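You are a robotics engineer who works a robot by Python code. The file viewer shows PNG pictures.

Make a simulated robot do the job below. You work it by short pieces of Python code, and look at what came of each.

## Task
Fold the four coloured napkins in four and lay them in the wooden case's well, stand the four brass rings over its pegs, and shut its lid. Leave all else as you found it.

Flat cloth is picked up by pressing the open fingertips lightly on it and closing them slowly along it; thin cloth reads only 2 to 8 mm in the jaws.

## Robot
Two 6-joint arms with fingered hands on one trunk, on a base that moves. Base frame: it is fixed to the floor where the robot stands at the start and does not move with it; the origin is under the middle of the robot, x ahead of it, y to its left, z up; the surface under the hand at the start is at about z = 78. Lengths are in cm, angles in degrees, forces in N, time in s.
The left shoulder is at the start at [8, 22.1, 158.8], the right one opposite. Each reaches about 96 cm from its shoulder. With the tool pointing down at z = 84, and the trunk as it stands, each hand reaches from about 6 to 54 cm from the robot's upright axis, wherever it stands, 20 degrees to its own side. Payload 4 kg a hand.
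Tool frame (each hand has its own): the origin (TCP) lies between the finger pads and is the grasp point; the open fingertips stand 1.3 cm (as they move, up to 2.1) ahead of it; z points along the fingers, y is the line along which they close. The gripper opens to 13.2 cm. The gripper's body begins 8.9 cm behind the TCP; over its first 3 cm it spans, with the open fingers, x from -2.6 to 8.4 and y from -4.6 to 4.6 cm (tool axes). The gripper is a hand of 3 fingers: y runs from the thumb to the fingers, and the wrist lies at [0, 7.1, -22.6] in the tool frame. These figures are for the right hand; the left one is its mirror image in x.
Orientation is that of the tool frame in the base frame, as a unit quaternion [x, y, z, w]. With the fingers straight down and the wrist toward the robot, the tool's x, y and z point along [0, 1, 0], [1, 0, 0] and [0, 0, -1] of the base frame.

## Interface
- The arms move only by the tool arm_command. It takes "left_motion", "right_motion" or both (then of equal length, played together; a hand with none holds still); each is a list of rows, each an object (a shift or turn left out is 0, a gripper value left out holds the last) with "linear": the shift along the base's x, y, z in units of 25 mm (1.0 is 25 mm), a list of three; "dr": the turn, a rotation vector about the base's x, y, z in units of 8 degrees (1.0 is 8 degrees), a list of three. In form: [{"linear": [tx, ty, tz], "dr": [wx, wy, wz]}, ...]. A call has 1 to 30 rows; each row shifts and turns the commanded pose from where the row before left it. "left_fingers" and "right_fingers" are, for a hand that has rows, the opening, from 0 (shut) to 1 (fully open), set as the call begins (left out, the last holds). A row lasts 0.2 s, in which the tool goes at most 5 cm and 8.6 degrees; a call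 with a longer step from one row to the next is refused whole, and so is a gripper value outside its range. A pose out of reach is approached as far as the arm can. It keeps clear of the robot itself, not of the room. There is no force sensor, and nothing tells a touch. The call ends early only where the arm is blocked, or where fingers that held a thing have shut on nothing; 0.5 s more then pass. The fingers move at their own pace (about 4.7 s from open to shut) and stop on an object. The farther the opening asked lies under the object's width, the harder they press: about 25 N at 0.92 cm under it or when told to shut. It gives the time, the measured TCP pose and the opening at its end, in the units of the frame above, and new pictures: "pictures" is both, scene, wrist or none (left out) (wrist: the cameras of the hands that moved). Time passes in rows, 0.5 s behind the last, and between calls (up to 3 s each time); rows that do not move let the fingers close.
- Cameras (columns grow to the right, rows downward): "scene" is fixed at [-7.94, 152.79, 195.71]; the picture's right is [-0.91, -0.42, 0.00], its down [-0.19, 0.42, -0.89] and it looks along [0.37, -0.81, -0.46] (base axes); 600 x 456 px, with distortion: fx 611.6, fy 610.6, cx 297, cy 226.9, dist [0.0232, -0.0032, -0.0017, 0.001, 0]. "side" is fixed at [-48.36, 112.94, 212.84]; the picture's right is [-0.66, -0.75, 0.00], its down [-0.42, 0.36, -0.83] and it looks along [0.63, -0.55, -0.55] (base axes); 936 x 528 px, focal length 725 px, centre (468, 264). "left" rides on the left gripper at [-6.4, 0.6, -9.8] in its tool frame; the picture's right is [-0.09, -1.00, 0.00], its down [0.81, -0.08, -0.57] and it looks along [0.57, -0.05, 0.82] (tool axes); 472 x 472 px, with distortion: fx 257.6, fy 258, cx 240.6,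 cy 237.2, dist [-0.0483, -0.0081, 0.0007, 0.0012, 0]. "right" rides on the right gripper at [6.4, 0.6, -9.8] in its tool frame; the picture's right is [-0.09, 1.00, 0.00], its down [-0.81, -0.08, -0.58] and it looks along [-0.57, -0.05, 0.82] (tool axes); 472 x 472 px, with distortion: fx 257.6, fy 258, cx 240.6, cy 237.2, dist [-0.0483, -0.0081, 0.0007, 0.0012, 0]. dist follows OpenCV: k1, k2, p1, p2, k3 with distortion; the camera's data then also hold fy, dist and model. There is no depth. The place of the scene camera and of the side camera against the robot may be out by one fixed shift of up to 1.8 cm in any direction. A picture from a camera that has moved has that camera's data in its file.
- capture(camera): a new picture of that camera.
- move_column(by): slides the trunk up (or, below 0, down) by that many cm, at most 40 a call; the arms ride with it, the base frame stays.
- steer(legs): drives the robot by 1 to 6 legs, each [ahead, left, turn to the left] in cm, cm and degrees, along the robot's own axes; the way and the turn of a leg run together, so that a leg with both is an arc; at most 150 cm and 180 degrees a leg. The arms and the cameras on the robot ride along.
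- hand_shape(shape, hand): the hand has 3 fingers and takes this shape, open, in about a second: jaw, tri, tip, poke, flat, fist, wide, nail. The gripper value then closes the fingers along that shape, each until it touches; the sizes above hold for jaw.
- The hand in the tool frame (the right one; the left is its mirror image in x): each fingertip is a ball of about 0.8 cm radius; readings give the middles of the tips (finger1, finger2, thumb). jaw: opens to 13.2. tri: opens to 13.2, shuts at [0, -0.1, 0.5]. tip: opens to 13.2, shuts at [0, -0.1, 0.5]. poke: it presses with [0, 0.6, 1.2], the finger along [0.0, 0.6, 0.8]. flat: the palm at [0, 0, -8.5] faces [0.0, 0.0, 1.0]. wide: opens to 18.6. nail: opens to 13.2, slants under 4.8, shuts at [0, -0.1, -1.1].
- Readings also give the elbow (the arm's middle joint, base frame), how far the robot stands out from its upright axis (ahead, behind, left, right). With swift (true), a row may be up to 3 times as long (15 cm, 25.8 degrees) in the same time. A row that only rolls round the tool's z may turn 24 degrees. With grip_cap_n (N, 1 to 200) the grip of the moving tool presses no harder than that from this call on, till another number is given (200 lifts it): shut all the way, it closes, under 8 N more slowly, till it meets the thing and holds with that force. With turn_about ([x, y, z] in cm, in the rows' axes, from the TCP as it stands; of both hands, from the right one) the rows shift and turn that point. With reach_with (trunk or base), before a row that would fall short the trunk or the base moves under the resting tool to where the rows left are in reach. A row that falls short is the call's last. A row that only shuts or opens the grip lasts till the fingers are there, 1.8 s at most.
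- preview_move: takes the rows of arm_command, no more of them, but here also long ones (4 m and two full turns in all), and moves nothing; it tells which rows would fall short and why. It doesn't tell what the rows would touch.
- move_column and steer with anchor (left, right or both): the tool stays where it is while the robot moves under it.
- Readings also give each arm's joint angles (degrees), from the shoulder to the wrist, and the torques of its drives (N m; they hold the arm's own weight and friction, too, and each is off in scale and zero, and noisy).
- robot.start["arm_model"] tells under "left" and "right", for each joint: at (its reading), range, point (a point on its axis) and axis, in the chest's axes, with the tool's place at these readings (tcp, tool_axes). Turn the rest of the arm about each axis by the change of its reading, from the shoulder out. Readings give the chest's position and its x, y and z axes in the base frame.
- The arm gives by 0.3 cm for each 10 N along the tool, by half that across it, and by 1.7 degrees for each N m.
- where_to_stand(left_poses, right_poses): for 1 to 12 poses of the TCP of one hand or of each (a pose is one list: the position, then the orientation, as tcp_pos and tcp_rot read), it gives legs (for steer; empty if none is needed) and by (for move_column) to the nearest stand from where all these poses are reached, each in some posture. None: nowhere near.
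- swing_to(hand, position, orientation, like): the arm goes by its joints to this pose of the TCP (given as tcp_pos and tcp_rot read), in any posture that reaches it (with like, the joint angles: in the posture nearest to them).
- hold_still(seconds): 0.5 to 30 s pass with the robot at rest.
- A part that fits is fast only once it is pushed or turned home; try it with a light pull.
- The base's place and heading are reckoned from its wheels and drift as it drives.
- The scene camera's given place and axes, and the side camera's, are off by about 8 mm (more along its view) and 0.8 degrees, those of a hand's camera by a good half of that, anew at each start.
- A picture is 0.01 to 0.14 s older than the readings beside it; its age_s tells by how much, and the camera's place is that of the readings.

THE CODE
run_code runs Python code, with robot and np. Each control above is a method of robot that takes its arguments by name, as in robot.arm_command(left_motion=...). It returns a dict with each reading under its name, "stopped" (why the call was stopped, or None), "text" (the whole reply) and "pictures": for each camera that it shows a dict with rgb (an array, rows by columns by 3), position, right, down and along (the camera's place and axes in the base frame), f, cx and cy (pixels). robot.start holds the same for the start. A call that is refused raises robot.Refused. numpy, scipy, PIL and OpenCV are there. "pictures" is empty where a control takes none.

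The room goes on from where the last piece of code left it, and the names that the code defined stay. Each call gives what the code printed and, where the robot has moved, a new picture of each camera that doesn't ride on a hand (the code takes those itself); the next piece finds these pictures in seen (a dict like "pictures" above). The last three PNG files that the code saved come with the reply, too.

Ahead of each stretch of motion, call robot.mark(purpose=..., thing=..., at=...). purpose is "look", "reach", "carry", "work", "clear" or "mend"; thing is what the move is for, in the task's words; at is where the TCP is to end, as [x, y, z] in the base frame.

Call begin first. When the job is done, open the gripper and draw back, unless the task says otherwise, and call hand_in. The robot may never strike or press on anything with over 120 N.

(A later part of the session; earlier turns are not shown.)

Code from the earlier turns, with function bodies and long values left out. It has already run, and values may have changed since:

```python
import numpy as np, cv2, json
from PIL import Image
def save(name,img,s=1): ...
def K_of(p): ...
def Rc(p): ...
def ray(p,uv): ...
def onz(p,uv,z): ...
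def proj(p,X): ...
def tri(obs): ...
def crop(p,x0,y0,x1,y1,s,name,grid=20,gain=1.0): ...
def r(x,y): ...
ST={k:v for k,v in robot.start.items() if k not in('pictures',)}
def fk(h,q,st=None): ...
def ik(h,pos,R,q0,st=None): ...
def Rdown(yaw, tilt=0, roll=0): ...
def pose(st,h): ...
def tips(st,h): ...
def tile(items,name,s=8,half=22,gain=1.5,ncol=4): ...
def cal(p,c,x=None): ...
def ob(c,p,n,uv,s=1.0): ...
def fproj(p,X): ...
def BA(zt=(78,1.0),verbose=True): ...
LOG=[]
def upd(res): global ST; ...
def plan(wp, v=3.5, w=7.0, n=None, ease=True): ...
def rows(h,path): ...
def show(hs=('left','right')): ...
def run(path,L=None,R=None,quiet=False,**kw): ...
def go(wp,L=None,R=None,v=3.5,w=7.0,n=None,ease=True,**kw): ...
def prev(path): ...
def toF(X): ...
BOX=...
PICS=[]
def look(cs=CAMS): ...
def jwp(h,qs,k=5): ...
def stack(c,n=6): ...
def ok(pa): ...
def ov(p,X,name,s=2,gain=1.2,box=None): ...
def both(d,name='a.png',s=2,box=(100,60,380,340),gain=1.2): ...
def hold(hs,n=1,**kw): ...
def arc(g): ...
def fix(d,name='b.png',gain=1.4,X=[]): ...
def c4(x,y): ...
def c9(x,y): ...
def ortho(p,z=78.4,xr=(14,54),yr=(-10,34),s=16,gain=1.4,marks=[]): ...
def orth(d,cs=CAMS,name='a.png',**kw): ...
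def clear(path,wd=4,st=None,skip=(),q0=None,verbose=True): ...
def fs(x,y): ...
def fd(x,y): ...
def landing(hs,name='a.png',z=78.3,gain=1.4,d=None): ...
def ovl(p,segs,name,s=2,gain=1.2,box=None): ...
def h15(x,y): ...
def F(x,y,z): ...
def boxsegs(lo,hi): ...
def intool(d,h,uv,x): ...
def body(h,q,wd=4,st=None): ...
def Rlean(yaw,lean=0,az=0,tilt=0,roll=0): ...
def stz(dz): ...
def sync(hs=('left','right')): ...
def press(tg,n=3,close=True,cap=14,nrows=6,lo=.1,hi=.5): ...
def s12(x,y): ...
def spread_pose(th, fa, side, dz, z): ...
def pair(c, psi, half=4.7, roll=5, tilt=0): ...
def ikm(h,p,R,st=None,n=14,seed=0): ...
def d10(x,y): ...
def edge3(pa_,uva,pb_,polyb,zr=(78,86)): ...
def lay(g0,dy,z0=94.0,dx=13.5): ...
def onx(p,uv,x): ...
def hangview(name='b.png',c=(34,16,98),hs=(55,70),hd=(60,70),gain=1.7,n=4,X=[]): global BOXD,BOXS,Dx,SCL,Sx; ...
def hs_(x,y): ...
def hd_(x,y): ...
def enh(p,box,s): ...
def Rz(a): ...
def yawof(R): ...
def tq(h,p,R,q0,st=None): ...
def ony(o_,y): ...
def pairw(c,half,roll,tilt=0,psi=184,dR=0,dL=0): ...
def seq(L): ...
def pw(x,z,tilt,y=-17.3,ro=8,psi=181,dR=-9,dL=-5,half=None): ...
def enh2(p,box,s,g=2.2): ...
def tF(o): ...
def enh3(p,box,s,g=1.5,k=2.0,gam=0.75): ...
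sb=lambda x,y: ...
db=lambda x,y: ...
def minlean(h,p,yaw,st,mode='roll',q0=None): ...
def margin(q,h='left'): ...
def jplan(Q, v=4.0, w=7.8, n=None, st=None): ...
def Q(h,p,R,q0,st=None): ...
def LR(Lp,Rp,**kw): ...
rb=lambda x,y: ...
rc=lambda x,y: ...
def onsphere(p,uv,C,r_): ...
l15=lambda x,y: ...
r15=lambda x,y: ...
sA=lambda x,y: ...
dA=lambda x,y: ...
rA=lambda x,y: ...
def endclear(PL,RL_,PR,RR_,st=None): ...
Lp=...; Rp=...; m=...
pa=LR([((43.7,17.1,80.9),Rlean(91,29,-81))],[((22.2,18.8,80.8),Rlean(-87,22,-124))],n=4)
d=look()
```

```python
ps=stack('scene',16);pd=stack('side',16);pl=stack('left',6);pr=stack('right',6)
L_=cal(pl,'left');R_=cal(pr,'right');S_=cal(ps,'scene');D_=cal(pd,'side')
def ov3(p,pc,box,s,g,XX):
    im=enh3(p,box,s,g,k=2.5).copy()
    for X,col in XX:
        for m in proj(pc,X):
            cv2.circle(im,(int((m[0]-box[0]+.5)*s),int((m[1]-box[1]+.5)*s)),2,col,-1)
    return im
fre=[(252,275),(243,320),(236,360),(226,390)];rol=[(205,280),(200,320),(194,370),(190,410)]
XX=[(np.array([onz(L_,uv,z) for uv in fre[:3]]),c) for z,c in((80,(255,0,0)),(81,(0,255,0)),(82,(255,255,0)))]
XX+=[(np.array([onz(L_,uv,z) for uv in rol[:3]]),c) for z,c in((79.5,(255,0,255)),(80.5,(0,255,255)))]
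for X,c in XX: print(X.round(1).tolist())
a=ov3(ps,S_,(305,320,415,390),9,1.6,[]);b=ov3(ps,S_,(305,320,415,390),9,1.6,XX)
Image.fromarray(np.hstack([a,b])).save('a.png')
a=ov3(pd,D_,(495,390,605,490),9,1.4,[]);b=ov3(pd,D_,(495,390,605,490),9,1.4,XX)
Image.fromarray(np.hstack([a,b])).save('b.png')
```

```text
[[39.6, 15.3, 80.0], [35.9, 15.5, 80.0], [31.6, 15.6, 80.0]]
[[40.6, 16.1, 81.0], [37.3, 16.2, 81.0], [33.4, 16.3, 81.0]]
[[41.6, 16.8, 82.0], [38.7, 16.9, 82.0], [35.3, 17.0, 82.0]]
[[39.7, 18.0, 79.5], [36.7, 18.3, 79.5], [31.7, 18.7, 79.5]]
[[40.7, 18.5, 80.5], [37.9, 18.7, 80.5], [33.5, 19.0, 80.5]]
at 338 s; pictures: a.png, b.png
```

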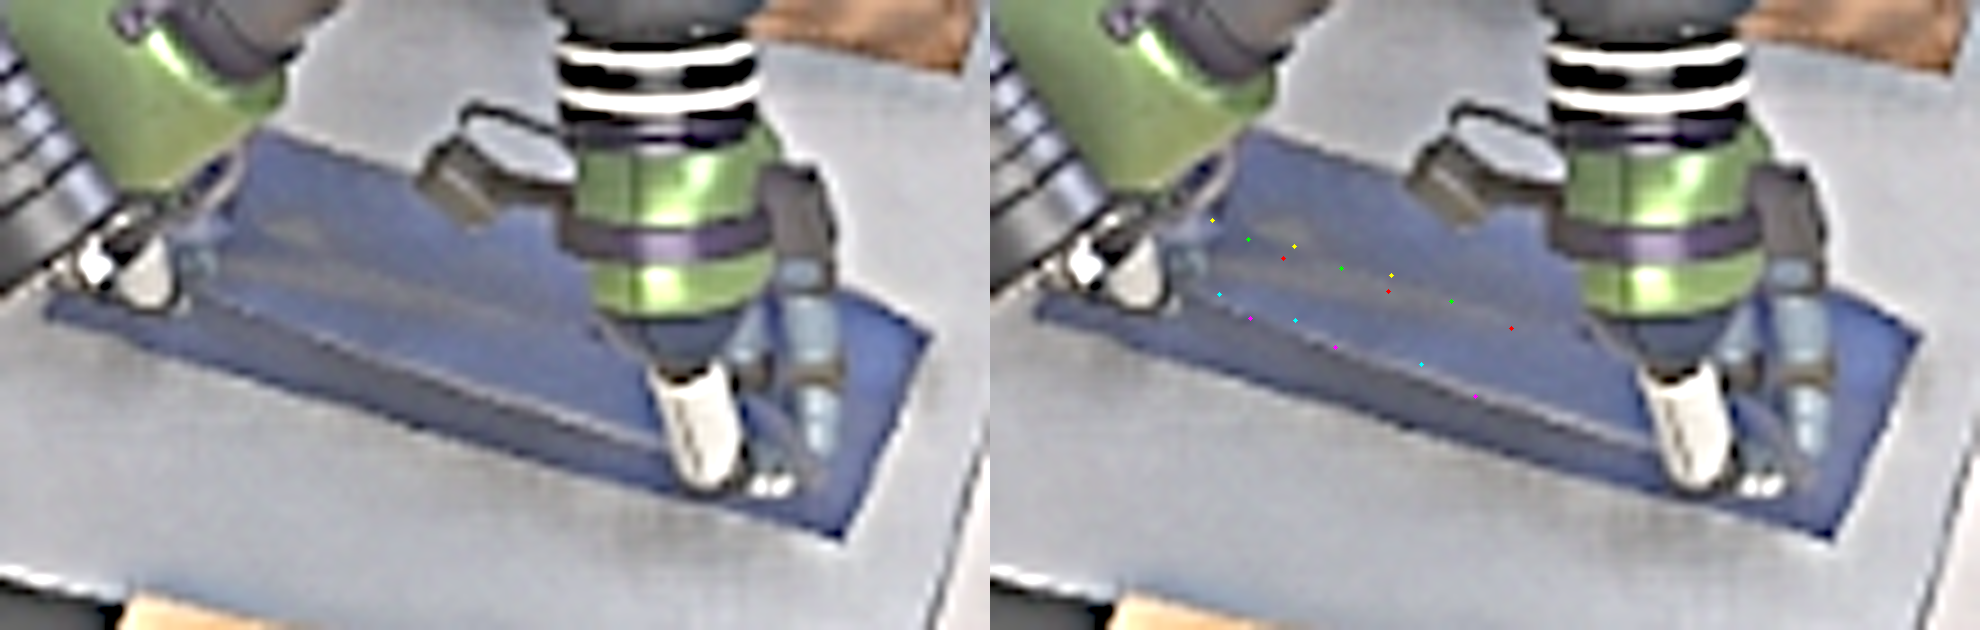

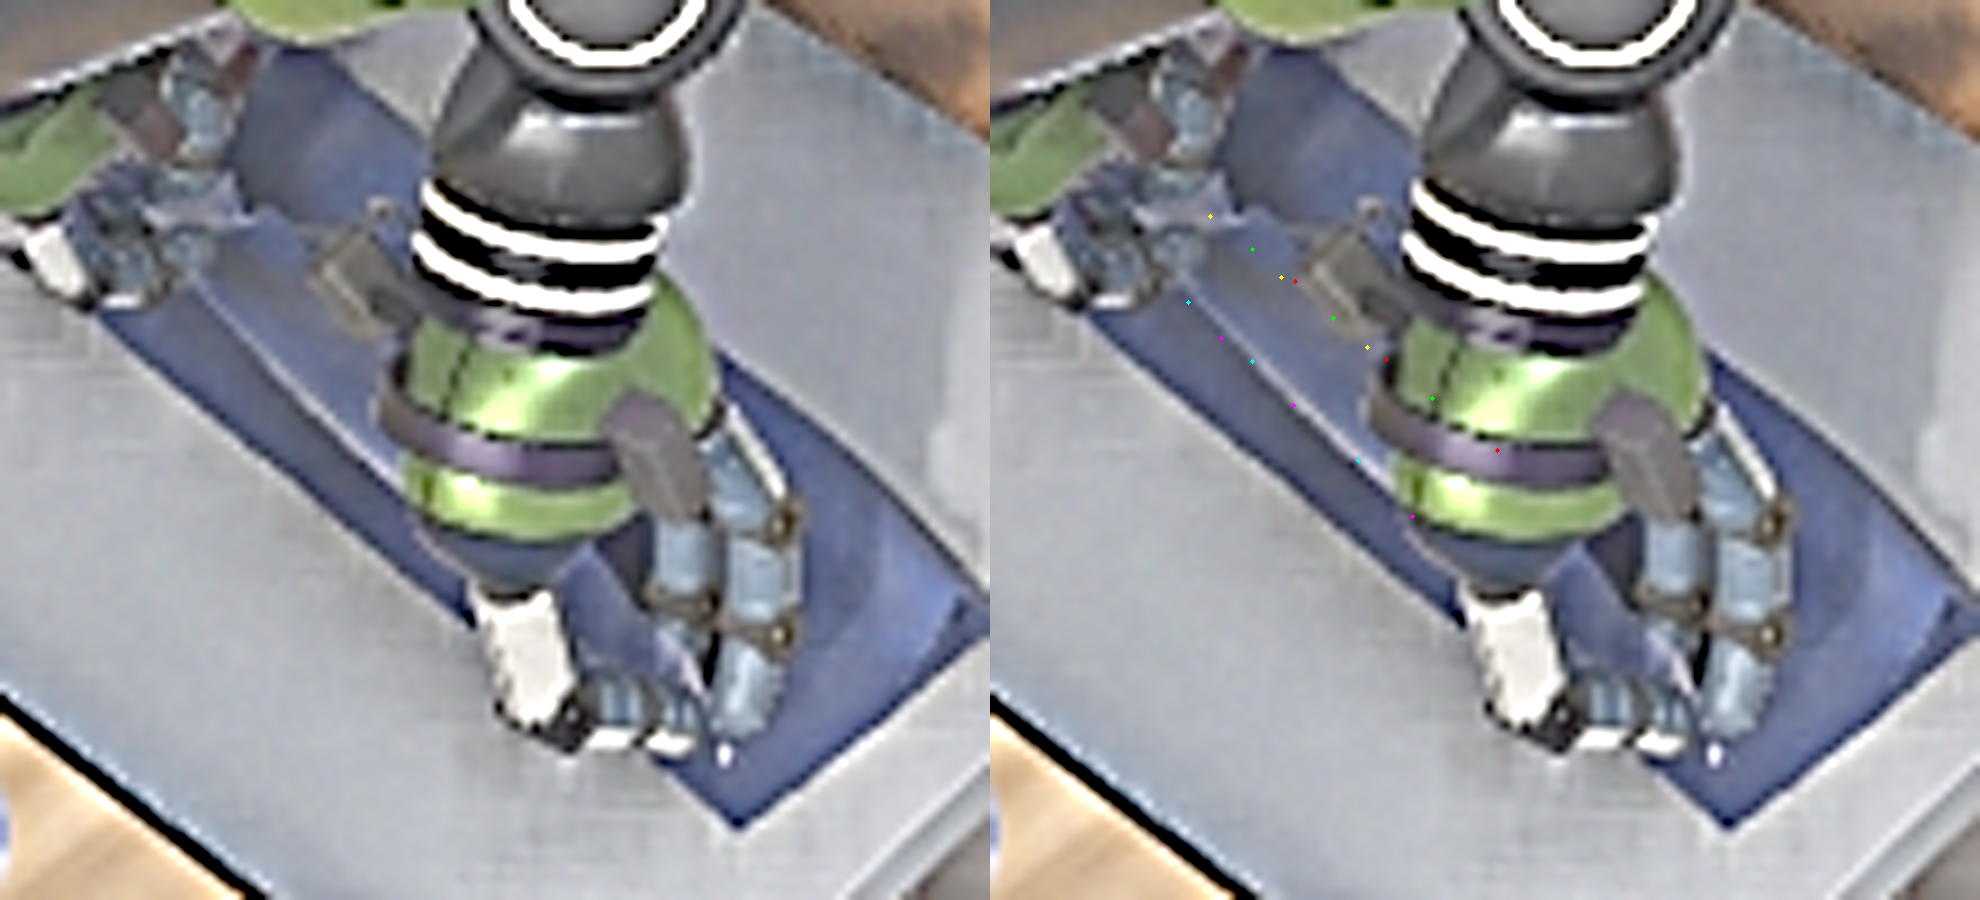

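```python
def plane_from(p,uv1,uv2):
    o,v1=ray(p,uv1);o,v2=ray(p,uv2);n=np.cross(v1,v2);return o,n/np.linalg.norm(n)
def onplane(p,uv,pl_):
    o,v=ray(p,uv);return o+v*((pl_[0]-o)@pl_[1])/(v@pl_[1])
P=plane_from(R_,((1615-944)/2,0),((1485-944)/2,410/2))
for uv in [(590,545),(640,615),(700,690)]:
    print(onplane(D_,(495+uv[0]/9-.5,390+uv[1]/9-.5),P).round(1))
P2=plane_from(L_,(252,275),(226,390))
for uv in [(250,215),(310,290)]:
    print(onplane(D_,(495+uv[0]/9-.5,390+uv[1]/9-.5),P2).round(1))
P3=plane_from(L_,(205,280),(190,410))
for uv in [(195,290),(300,390),(385,470)]:
    print('roll',onplane(D_,(495+uv[0]/9-.5,390+uv[1]/9-.5),P3).round(1))
for uv in [(230,305),(400,375),(660,455)]:
    print('roll',onplane(S_,(305+uv[0]/9-.5,320+uv[1]/9-.5),P3).round(1))
print(tips(ST,'left'),tips(ST,'right'))
print((proj(D_,tips(ST,'right'))-[495,390]+.5)*9,(proj(D_,tips(ST,'left'))-[495,390]+.5)*9)
```

```text
[28.2 15.9 79.4]
[23.1 20.  84. ]
[19.1 22.4 86.5]
[44.8 12.1 76.5]
[38.8 16.  80.7]
roll [40.1 19.3 81.9]
roll [35.9 19.3 81.4]
roll [32.6 19.4 81.1]
roll [40.8 18.1 79.7]
roll [34.8 18.1 78.8]
roll [25.8 19.1 79.5]
[[44.89 17.22 80.24]
 [42.44 17.1  79.97]
 [43.72 16.42 80.8 ]] [[23.24 18.29 80.11]
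 [20.99 18.07 80.76]
 [22.12 19.25 80.29]]
[[668.21 681.91]
 [740.45 712.27]
 [675.4  721.47]] [[125.55 203.87]
 [188.28 256.59]
 [175.34 198.99]]
at 338 s; pictures: none, as the robot has not moved
```

```python
print('far end lower corner, fold:',onz(L_,(159,135),78.4).round(1),onz(L_,(360,134),78.7).round(1))
for i,s in enumerate(LOG):
    T,R=pose(s,'left');T2,R2=pose(s,'right')
    if T[2]<80 and T2[2]<80 and abs(T[0]-T2[0])<3: print(i,s['time'],T.round(1),T2.round(1),s['left_joint angles'],s['right_joint angles'],s['left_gripper_width'],s['left_fingertips'],s['right_fingertips'])
def tipw(h,p,R,w):
    g=w/2+.85;return (np.array([[1.2,g,.5],[-1.2,g,.5],[0,-g,.4]])@R.T+p).round(1)
for (lL,aL,lR,aR) in [(10,-50,8,-150),(6,0,6,170),(14,-70,12,-140)]:
    Lp=[((43.7,16.4,80.8),Rlean(91,lL,aL)),((43.7,22,80.8),Rlean(91,lL,aL))]
    Rp=[((22.2,17.0,80.8),Rlean(-87,lR,aR)),((22.2,22.5,80.8),Rlean(-87,lR,aR))]
    pa=LR(Lp,Rp);print(tipw('left',*Lp[0],3.2).tolist(),tipw('right',*Rp[0],3.2).tolist())
    m=clear(pa,wd=3.2);print(m,ok(pa))
```

```text
far end lower corner, fold: [47.  19.8 78.4] [47.3  7.8 78.7]
2 8.8 [22.1 24.4 79.6] [23.7  1.  79.5] [7.4, -16.7, 0.0, 78.5, -2.5, -101.7, -3.3] [-46.2, 0.5, 0.0, 62.1, 25.7, -93.8, 37.1] 3.28 [[-1.27, 2.45, 0.55], [1.18, 2.42, 0.48], [0.02, -2.56, 0.49]] [[1.16, 2.26, 0.45], [-1.27, 2.31, 0.51], [0.04, -2.46, 0.35]]
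3 9.7 [22.2 24.4 79.4] [23.6  1.  79.5] [7.4, -16.4, 0.0, 77.9, -2.4, -101.2, -3.3] [-46.2, 0.6, 0.0, 61.7, 25.7, -93.7, 37.0] 3.28 [[-1.23, 2.33, 0.49], [1.19, 2.33, 0.54], [0.02, -2.56, 0.49]] [[1.19, 2.37, 0.54], [-1.21, 2.41, 0.51], [0.04, -2.46, 0.35]]
4 12.9 [22.1 24.4 79.5] [23.6  1.2 79.4] [7.5, -16.5, 0.0, 78.0, -2.3, -101.4, -3.4] [-46.3, 0.7, 0.0, 61.6, 25.8, -93.5, 37.1] 0.0 [[-1.25, 0.49, 0.56], [1.2, 0.33, 0.47], [0.0, -0.71, 0.43]] [[1.19, 0.39, 0.48], [-1.24, 0.38, 0.45], [0.0, -0.85, 0.34]]
9 22.2 [34.8 23.4 79.6] [37.   2.  79.5] [3.4, 1.8, 0.0, 60.7, 2.0, -102.1, 3.1] [-35.8, 26.0, 0.0, 24.9, 14.3, -88.5, 17.7] 4.43 [[-1.11, 2.97, 0.53], [1.22, 2.99, 0.52], [0.03, -3.09, 0.43]] [[1.24, 3.04, 0.56], [-1.2, 3.02, 0.53], [-0.03, -3.16, 0.39]]
10 23.7 [31.8 22.9 79.5] [34.1  1.7 79.5] [2.9, -2.9, 0.0, 65.9, 2.4, -102.5, 3.6] [-37.7, 17.4, 0.0, 39.3, 15.6, -93.5, 20.7] 4.46 [[-1.11, 2.97, 0.53], [1.22, 2.99, 0.52], [0.03, -3.09, 0.43]] [[1.24, 3.04, 0.56], [-1.2, 3.02, 0.53], [-0.03, -3.16, 0.39]]
11 27.7 [31.8 22.9 79.7] [34.   1.7 79.5] [3.0, -3.0, 0.0, 66.3, 2.4, -102.9, 3.5] [-37.8, 17.6, 0.0, 38.9, 15.7, -93.7, 20.7] 0.0 [[-1.22, 0.45, 0.54], [1.13, 0.51, 0.57], [-0.01, -0.88, 0.37]] [[1.12, 0.86, 0.52], [-1.14, 0.81, 0.47], [-0.02, -0.42, 0.47]]
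16 42.5 [32.3 24.5 79.5] [34.7  1.9 79.5] [5.2, -1.8, 0.0, 64.5, -0.8, -102.6, -1.0] [-36.6, 18.5, 0.0, 37.4, 17.9, -92.1, 23.4] 2.3 [[-1.24, 1.8, 0.52], [1.12, 1.86, 0.49], [-0.07, -1.91, 0.26]] [[1.12, 1.8, 0.49], [-1.16, 1.82, 0.5], [-0.05, -1.97, 0.34]]
17 45.4 [32.3 24.5 79.4] [34.7  1.9 79.5] [5.2, -1.8, 0.0, 64.6, -0.8, -102.6, -1.0] [-36.6, 18.6, 0.0, 37.4, 17.9, -92.2, 23.4] 0.0 [[-1.23, 0.0, 0.4], [1.19, 0.02, 0.49], [-0.05, 0.03, 0.19]] [[1.22, 0.46, 0.53], [-1.14, 0.32, 0.51], [-0.02, -0.56, 0.27]]
23 58.0 [28.9 24.2 79.9] [31.6  2.  80. ] [5.2, -7.5, 0.0, 71.3, -0.9, -103.6, -0.8] [-38.9, 11.4, 0.0, 49.1, 21.1, -94.7, 29.0] 0.68 [[-1.17, 0.61, 0.39], [1.21, 0.59, 0.32], [-0.01, -0.57, 0.12]] [[1.22, 0.46, 0.53], [-1.14, 0.32, 0.51], [-0.02, -0.56, 0.27]]
63 184.9 [32.1 15.8 79.6] [32.7  7.9 79.6] [-14.1, -23.7, 0.0, 87.9, -16.5, -25.6, -146.1] [-55.7, -2.8, 0.0, 70.4, -39.4, -42.8, -103.0] 3.67 [[-1.18, 2.57, 0.48], [1.07, 2.52, 0.52], [0.01, -2.71, 0.39]] [[1.18, 2.45, 0.54], [-1.17, 2.6, 0.54], [0.03, -2.69, 0.32]]
64 185.7 [32.1 15.8 79.6] [32.7  7.9 79.5] [-14.2, -23.6, 0.0, 87.8, -16.7, -25.8, -145.9] [-55.6, -2.6, 0.0, 70.1, -39.2, -42.7, -103.3] 3.67 [[-1.18, 2.57, 0.48], [1.07, 2.52, 0.52], [0.01, -2.71, 0.39]] [[1.15, 2.55, 0.42], [-1.17, 2.6, 0.54], [0.03, -2.69, 0.32]]
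65 189.1 [32.3 15.7 79.6] [32.8  8.  79.4] [-14.2, -23.6, 0.0, 87.7, -16.7, -25.3, -145.7] [-55.7, -2.6, 0.0, 69.8, -39.9, -42.3, -102.3] 0.0 [[-1.21, 0.89, 0.4], [1.15, 0.6, 0.68], [-0.01, -0.78, 0.38]] [[1.18, 1.58, 0.29], [-1.2, 0.65, 0.6], [-0.05, -0.42, 0.23]]
94 272.9 [33.2 14.8 79.5] [33.8  6.8 79.6] [-18.1, -19.3, 0.0, 79.9, -26.9, -24.0, -134.7] [-54.3, 0.2, 0.0, 62.1, -44.4, -40.2, -98.6] 3.85 [[-1.22, 2.57, 0.37], [1.22, 2.6, 0.58], [0.04, -2.73, 0.38]] [[1.18, 2.54, 0.52], [-1.29, 2.6, 0.55], [-0.01, -2.74, 0.41]]
95 276.1 [33.3 14.7 79.6] [33.9  6.8 79.6] [-18.1, -19.5, 0.0, 80.1, -27.1, -23.7, -134.4] [-54.4, 0.1, 0.0, 62.2, -44.8, -40.2, -98.2] 0.0 [[-1.21, 0.49, 0.46], [1.2, 0.45, 0.65], [-0.07, -0.6, 0.4]] [[1.24, 0.66, 0.46], [-1.24, 0.5, 0.63], [0.0, -0.7, 0.52]]
[[42.5, 18.7, 79.8], [44.9, 18.8, 80.1], [43.8, 13.9, 80.7]] [[23.5, 14.6, 80.3], [21.1, 14.5, 80.6], [22.0, 19.4, 80.2]]
left 6 rows ikerr 0.0 qend [ 17.   4.   0.  58.  49. -78.  54.] maxdq 11.0 {}
right 6 rows ikerr 0.0 qend [-66.  18.   0.  41.  39. -34. 128.] maxdq 10.0 {'cups': (4.0, 'tb', 5)}
between arms (2.0, 'fore', 'wrist', 5)
2.0 True
[[42.5, 18.8, 80.2], [44.9, 18.9, 80.4], [43.8, 14.0, 80.4]] [[23.5, 14.6, 80.1], [21.1, 14.5, 80.4], [22.0, 19.5, 80.5]]
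left 8 rows ikerr 0.0 qend [ 12.   1.   0.  63.  43. -73.  61.] maxdq 9.0 {}
right 8 rows ikerr 0.0 qend [-66.  14.   0.  46.  45. -32. 122.] maxdq 9.0 {}
between arms (1.9, 'fore', 'wrist', 0)
1.9 True
[[42.5, 18.6, 79.7], [44.9, 18.7, 79.8], [43.8, 13.9, 81.0]] [[23.5, 14.6, 80.4], [21.1, 14.5, 80.8], [22.0, 19.4, 80.1]]
left 5 rows ikerr 0.0 qend [ 19.   7.   0.  51.  52. -82.  51.] maxdq 11.0 {}
right 5 rows ikerr 0.0 qend [-66.  23.   0.  34.  38. -36. 129.] maxdq 9.0 {'cups': (3.8, 'tb', 4)}
between arms (1.6, 'fore', 'wrist', 4)
1.6 True
at 338 s; pictures: scene, side
```

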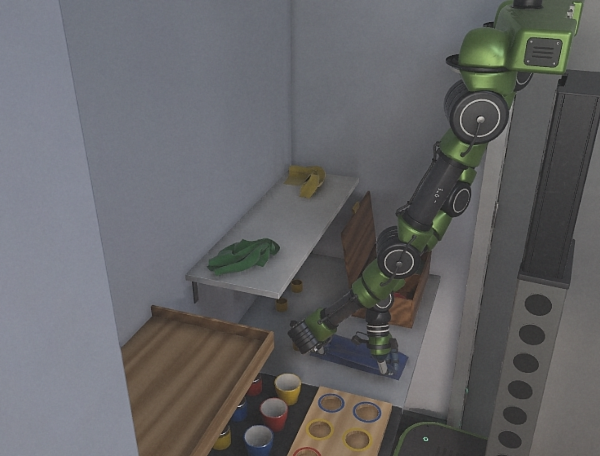

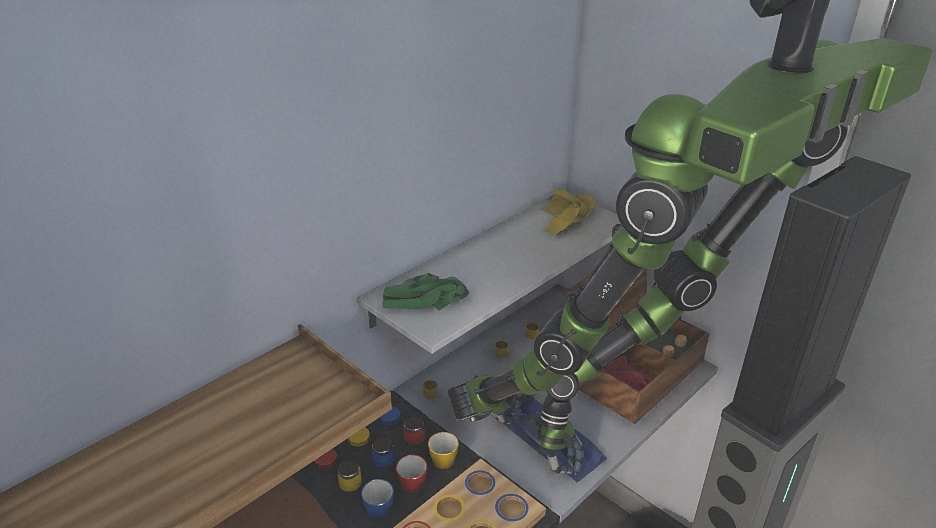

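```python
robot.mark(purpose='work',thing='blue napkin: lay the top edge down',at=[43.7,16.4,80.7])
pa=LR([((43.7,16.4,80.9),Rlean(91,24,-78))],[((22.2,17.0,80.8),Rlean(-87,19,-126))],n=2)
if clear(pa,wd=0.5)>1 and ok(pa): run(pa,quiet=True)
pa=LR([((43.7,16.9,80.7),Rlean(91,8,-30))],[((22.2,17.5,80.7),Rlean(-87,6,-170))],n=4)
if clear(pa,wd=3)>1 and ok(pa): run(pa,L=2.8,R=2.8)
d=look()
Image.fromarray(np.hstack([enh3(d['left'],(0,0,472,472),2,1.4),enh3(d['right'],(0,0,472,472),2,1.2)])).save('a.png')
print(tips(ST,'left'),tips(ST,'right'))
a=enh3(stack('scene'),(305,320,415,400),8,1.5);b=enh3(stack('side'),(495,400,615,480),8,1.4)
Image.fromarray(np.hstack([a,b])).save('b.png')
```

```text
left 2 rows ikerr 0.0 qend [ 16.  10.   0.  42.  62. -83.  46.] maxdq 6.0 {}
right 2 rows ikerr 0.0 qend [-63.  17.   0.  43.  30. -47. 136.] maxdq 6.0 {}
between arms (2.0, 'fore', 'wrist', 0)
left 4 rows ikerr 0.0 qend [  6.   1.   0.  63.  48. -70.  62.] maxdq 8.0 {}
right 4 rows ikerr 0.0 qend [-63.   7.   0.  57.  40. -37. 125.] maxdq 5.0 {}
between arms (2.7, 'fore', 'wrist', 0)
left pos [43.66 16.92 80.72] err [-0.04  0.02  0.02] rot err [0.26 0.03 0.28] w 2.74 q [5.7, 0.1, 0.0, 63.5, 48.1, -69.6, 62.8] tq [0.55, 7.98, 0.72, 6.35, 0.39, -0.04, 0.13]
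right pos [22.23 17.6  80.84] err [0.03 0.1  0.14] rot err [ 0.29  0.38 -0.26] w 2.95 q [-62.8, 6.3, 0.0, 57.4, 40.3, -37.1, 125.2] tq [0.76, 6.82, -0.5, 7.9, 0.47, 0.23, 0.0]
t 340.3 stopped None chest [0.23, 0.14, 158.75]
pic set 77
[[44.9  19.24 80.13]
 [42.49 19.03 79.99]
 [43.7  14.63 80.56]] [[23.48 15.46 80.22]
 [21.1  15.4  80.62]
 [22.09 19.96 80.43]]
at 340 s; pictures: scene, side, a.png, b.png
```

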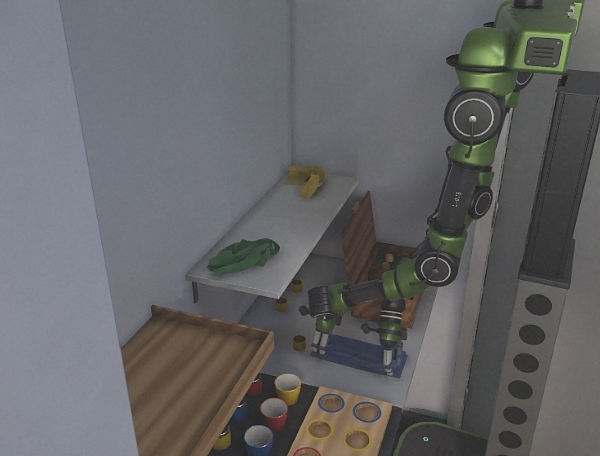

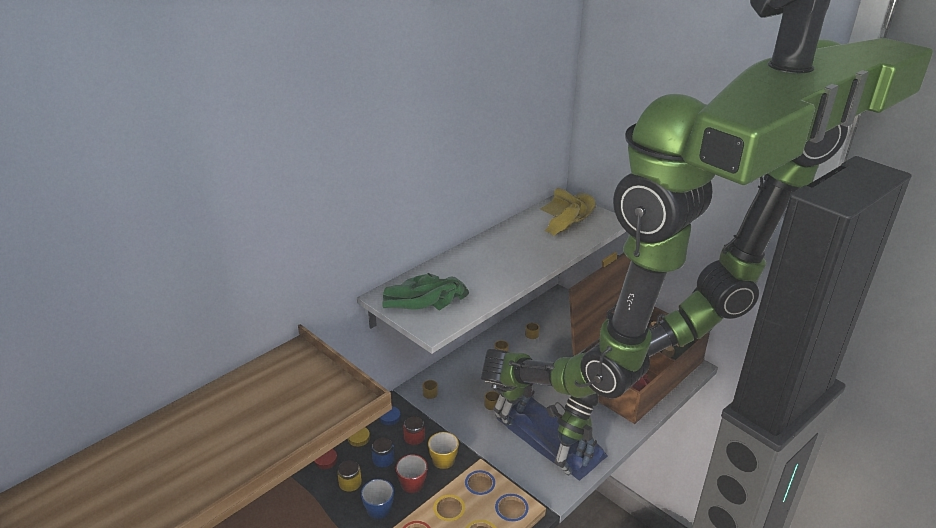

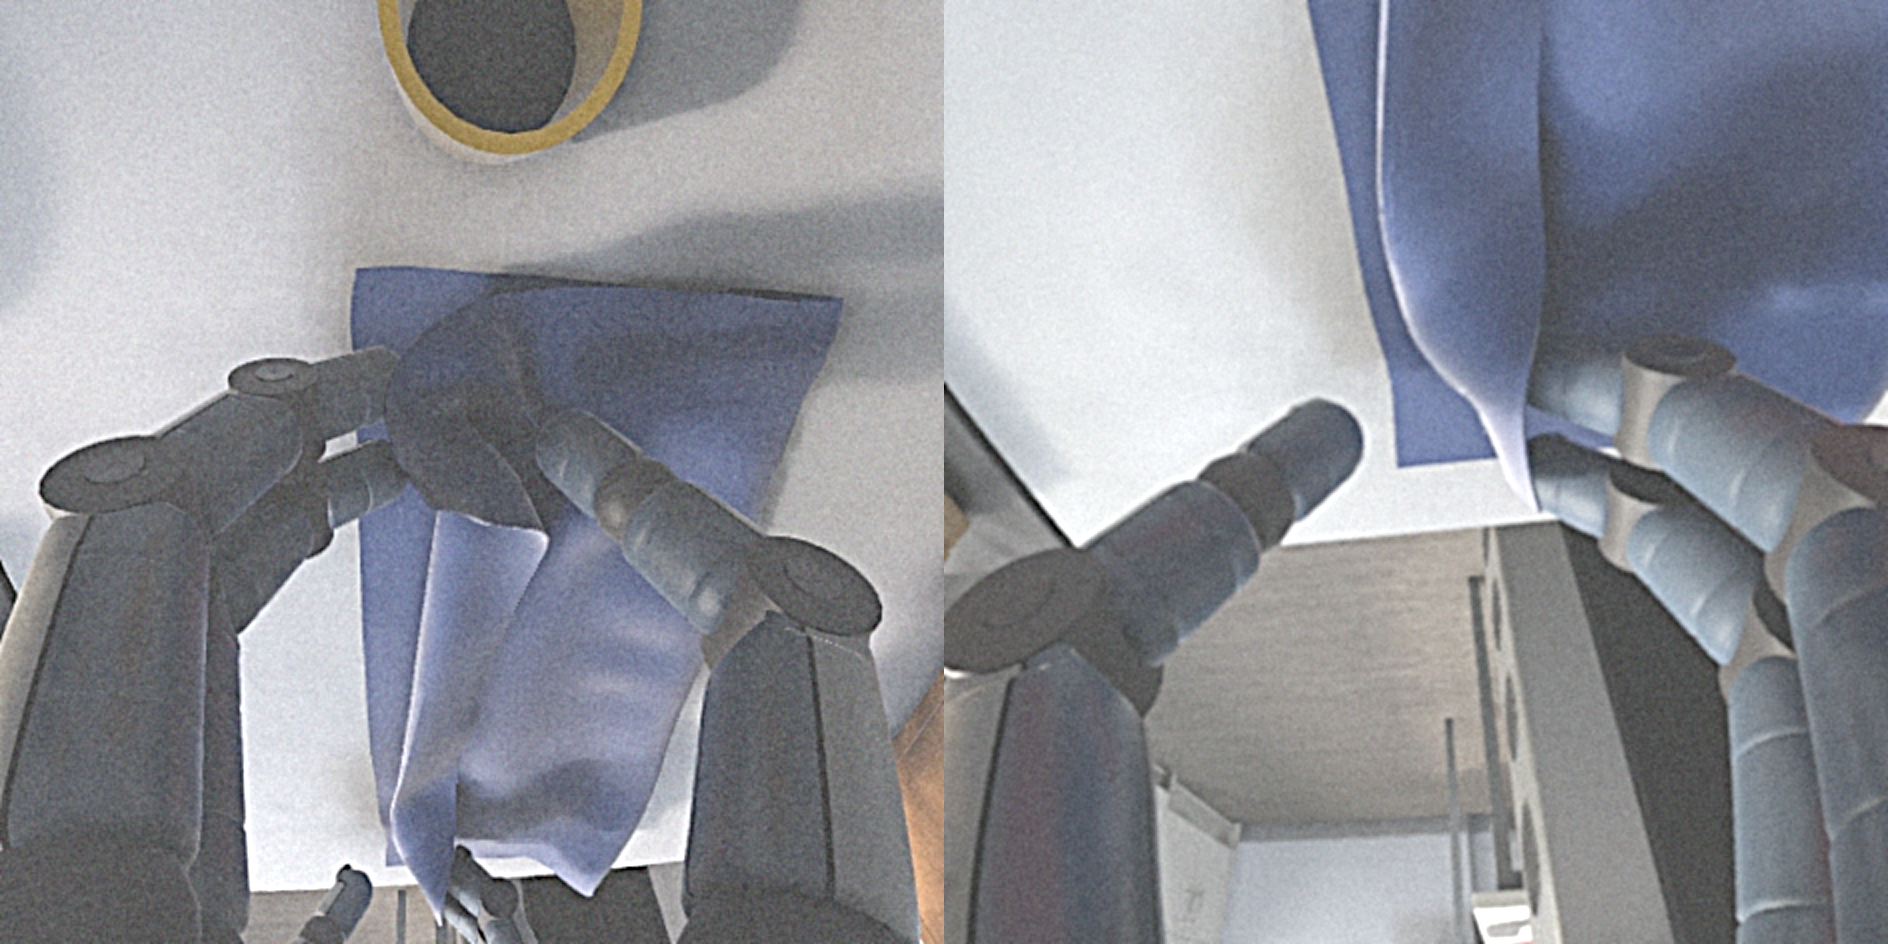

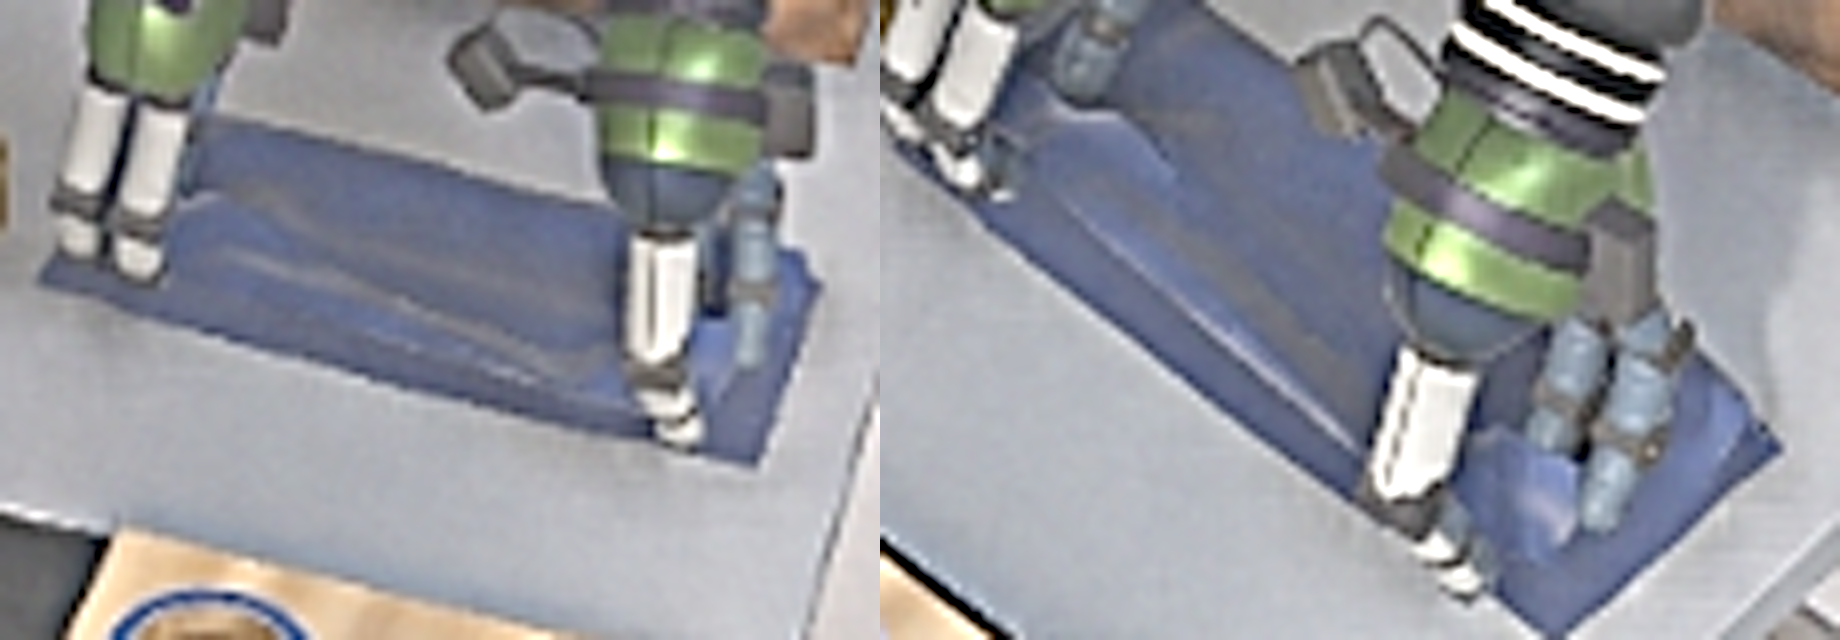

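```python
robot.mark(purpose='work',thing='blue napkin: smooth the top edge over',at=[43.2,23,80.6])
Lp=[((43.4,18.2,80.3),Rlean(91,8,20)),((43.2,21,80.3),Rlean(91,9,40)),((43.2,23.6,80.6),Rlean(91,9,40))]
Rp=[((22.3,18.8,80.5),Rlean(-87,6,160)),((22.4,21.4,80.5),Rlean(-87,7,140)),((22.4,23.8,80.7),Rlean(-87,7,140))]
for a_,b_ in zip(Lp,Rp): print(tipw('left',*a_,2.8).tolist(),tipw('right',*b_,2.8).tolist())
pa=LR(Lp,Rp,n=6)
if clear(pa,wd=3)>1 and ok(pa): run(pa)
d=look()
Image.fromarray(np.hstack([enh3(d['left'],(0,0,472,472),2,1.4),enh3(d['right'],(0,0,472,472),2,1.2)])).save('a.png')
a=enh3(stack('scene'),(305,320,415,400),8,1.5);b=enh3(stack('side'),(495,400,615,480),8,1.4)
Image.fromarray(np.hstack([a,b])).save('b.png')
```

```text
[[42.2, 20.5, 79.7], [44.6, 20.5, 80.1], [43.5, 16.0, 79.8]] [[23.6, 16.6, 79.8], [21.2, 16.5, 80.0], [22.1, 21.1, 80.2]]
[[42.0, 23.3, 79.9], [44.4, 23.3, 80.2], [43.3, 18.8, 79.7]] [[23.7, 19.3, 79.7], [21.3, 19.1, 79.9], [22.3, 23.7, 80.3]]
[[42.0, 25.9, 80.2], [44.4, 25.9, 80.5], [43.3, 21.4, 80.0]] [[23.7, 21.7, 79.9], [21.3, 21.5, 80.1], [22.3, 26.1, 80.5]]
left 6 rows ikerr 0.0 qend [ 11.  -1.   0.  66.  37. -70.  63.] maxdq 3.0 {}
right 6 rows ikerr 0.0 qend [-66.  15.   0.  43.  53. -29. 114.] maxdq 4.0 {'cups': (3.4, 'tb', 5)}
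between arms (3.5, 'fore2', 'wrist', 5)
left pos [43.13 23.66 80.56] err [-0.07  0.06 -0.04] rot err [0.01 0.18 0.04] w 2.74 q [11.0, -0.9, 0.0, 66.6, 37.3, -70.4, 63.2] tq [0.9, 7.4, 0.55, 7.16, 0.32, 0.07, 0.14]
right pos [22.4  23.86 80.83] err [0.   0.06 0.13] rot err [0.29 0.5  0.11] w 2.95 q [-65.4, 14.8, 0.0, 44.3, 52.9, -29.4, 113.9] tq [0.67, 8.97, -0.41, 7.58, 0.33, 0.12, 0.03]
t 342.2 stopped None chest [0.23, 0.15, 158.75]
pic set 78
at 342 s; pictures: scene, side, a.png, b.png
```

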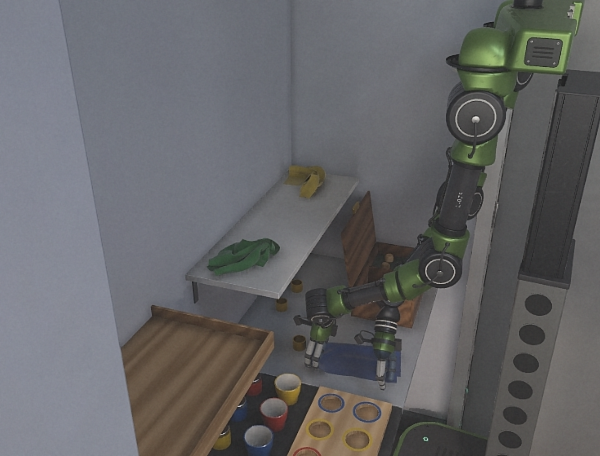

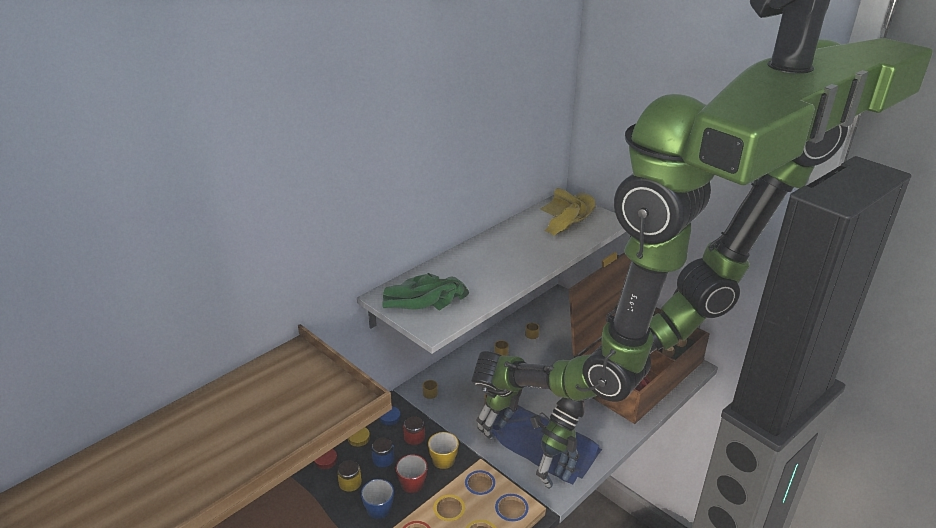

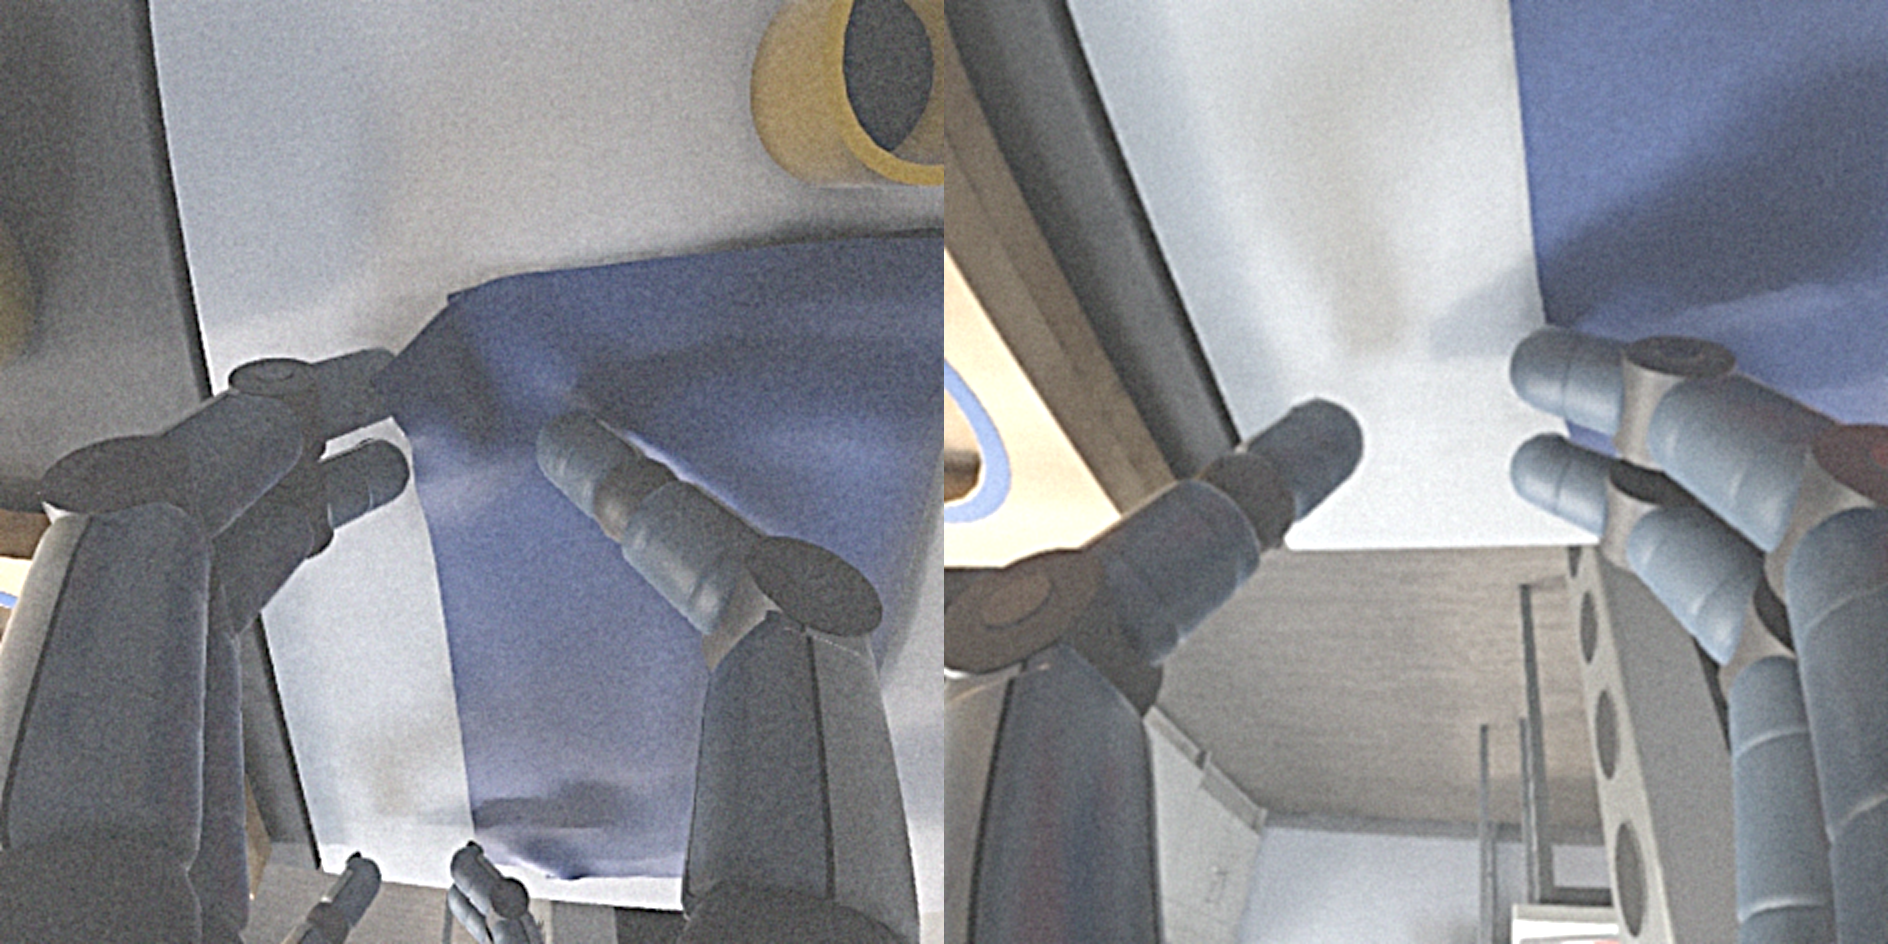

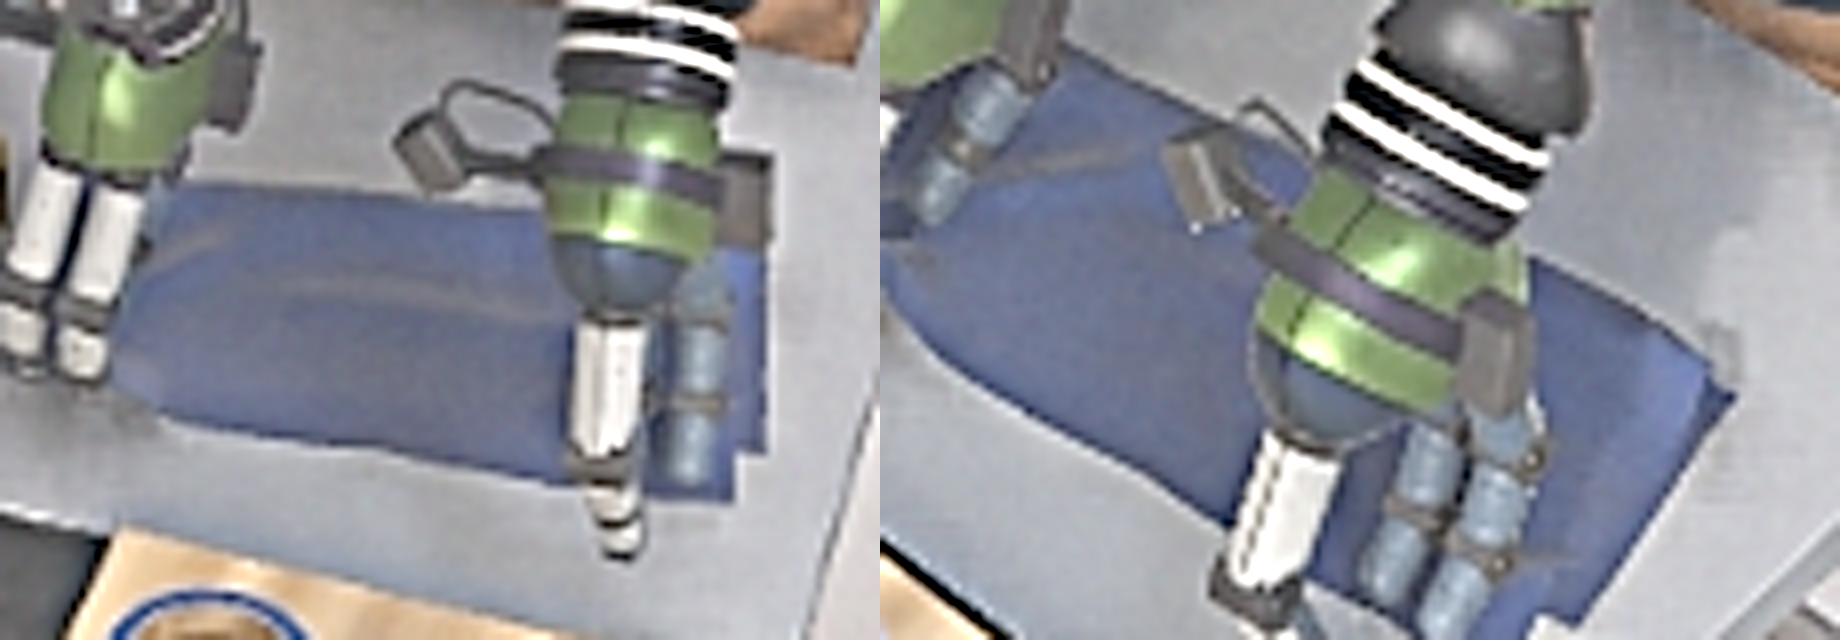

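```python
d=PICS[78];d2={'scene':stack('scene'),'side':stack('side'),'left':d['left'],'right':d['right']}
orth(d2,name='a.png',xr=(14,52),yr=(2,32),s=22,z=78.6)
```

```text
at 342 s; pictures: a.png
```

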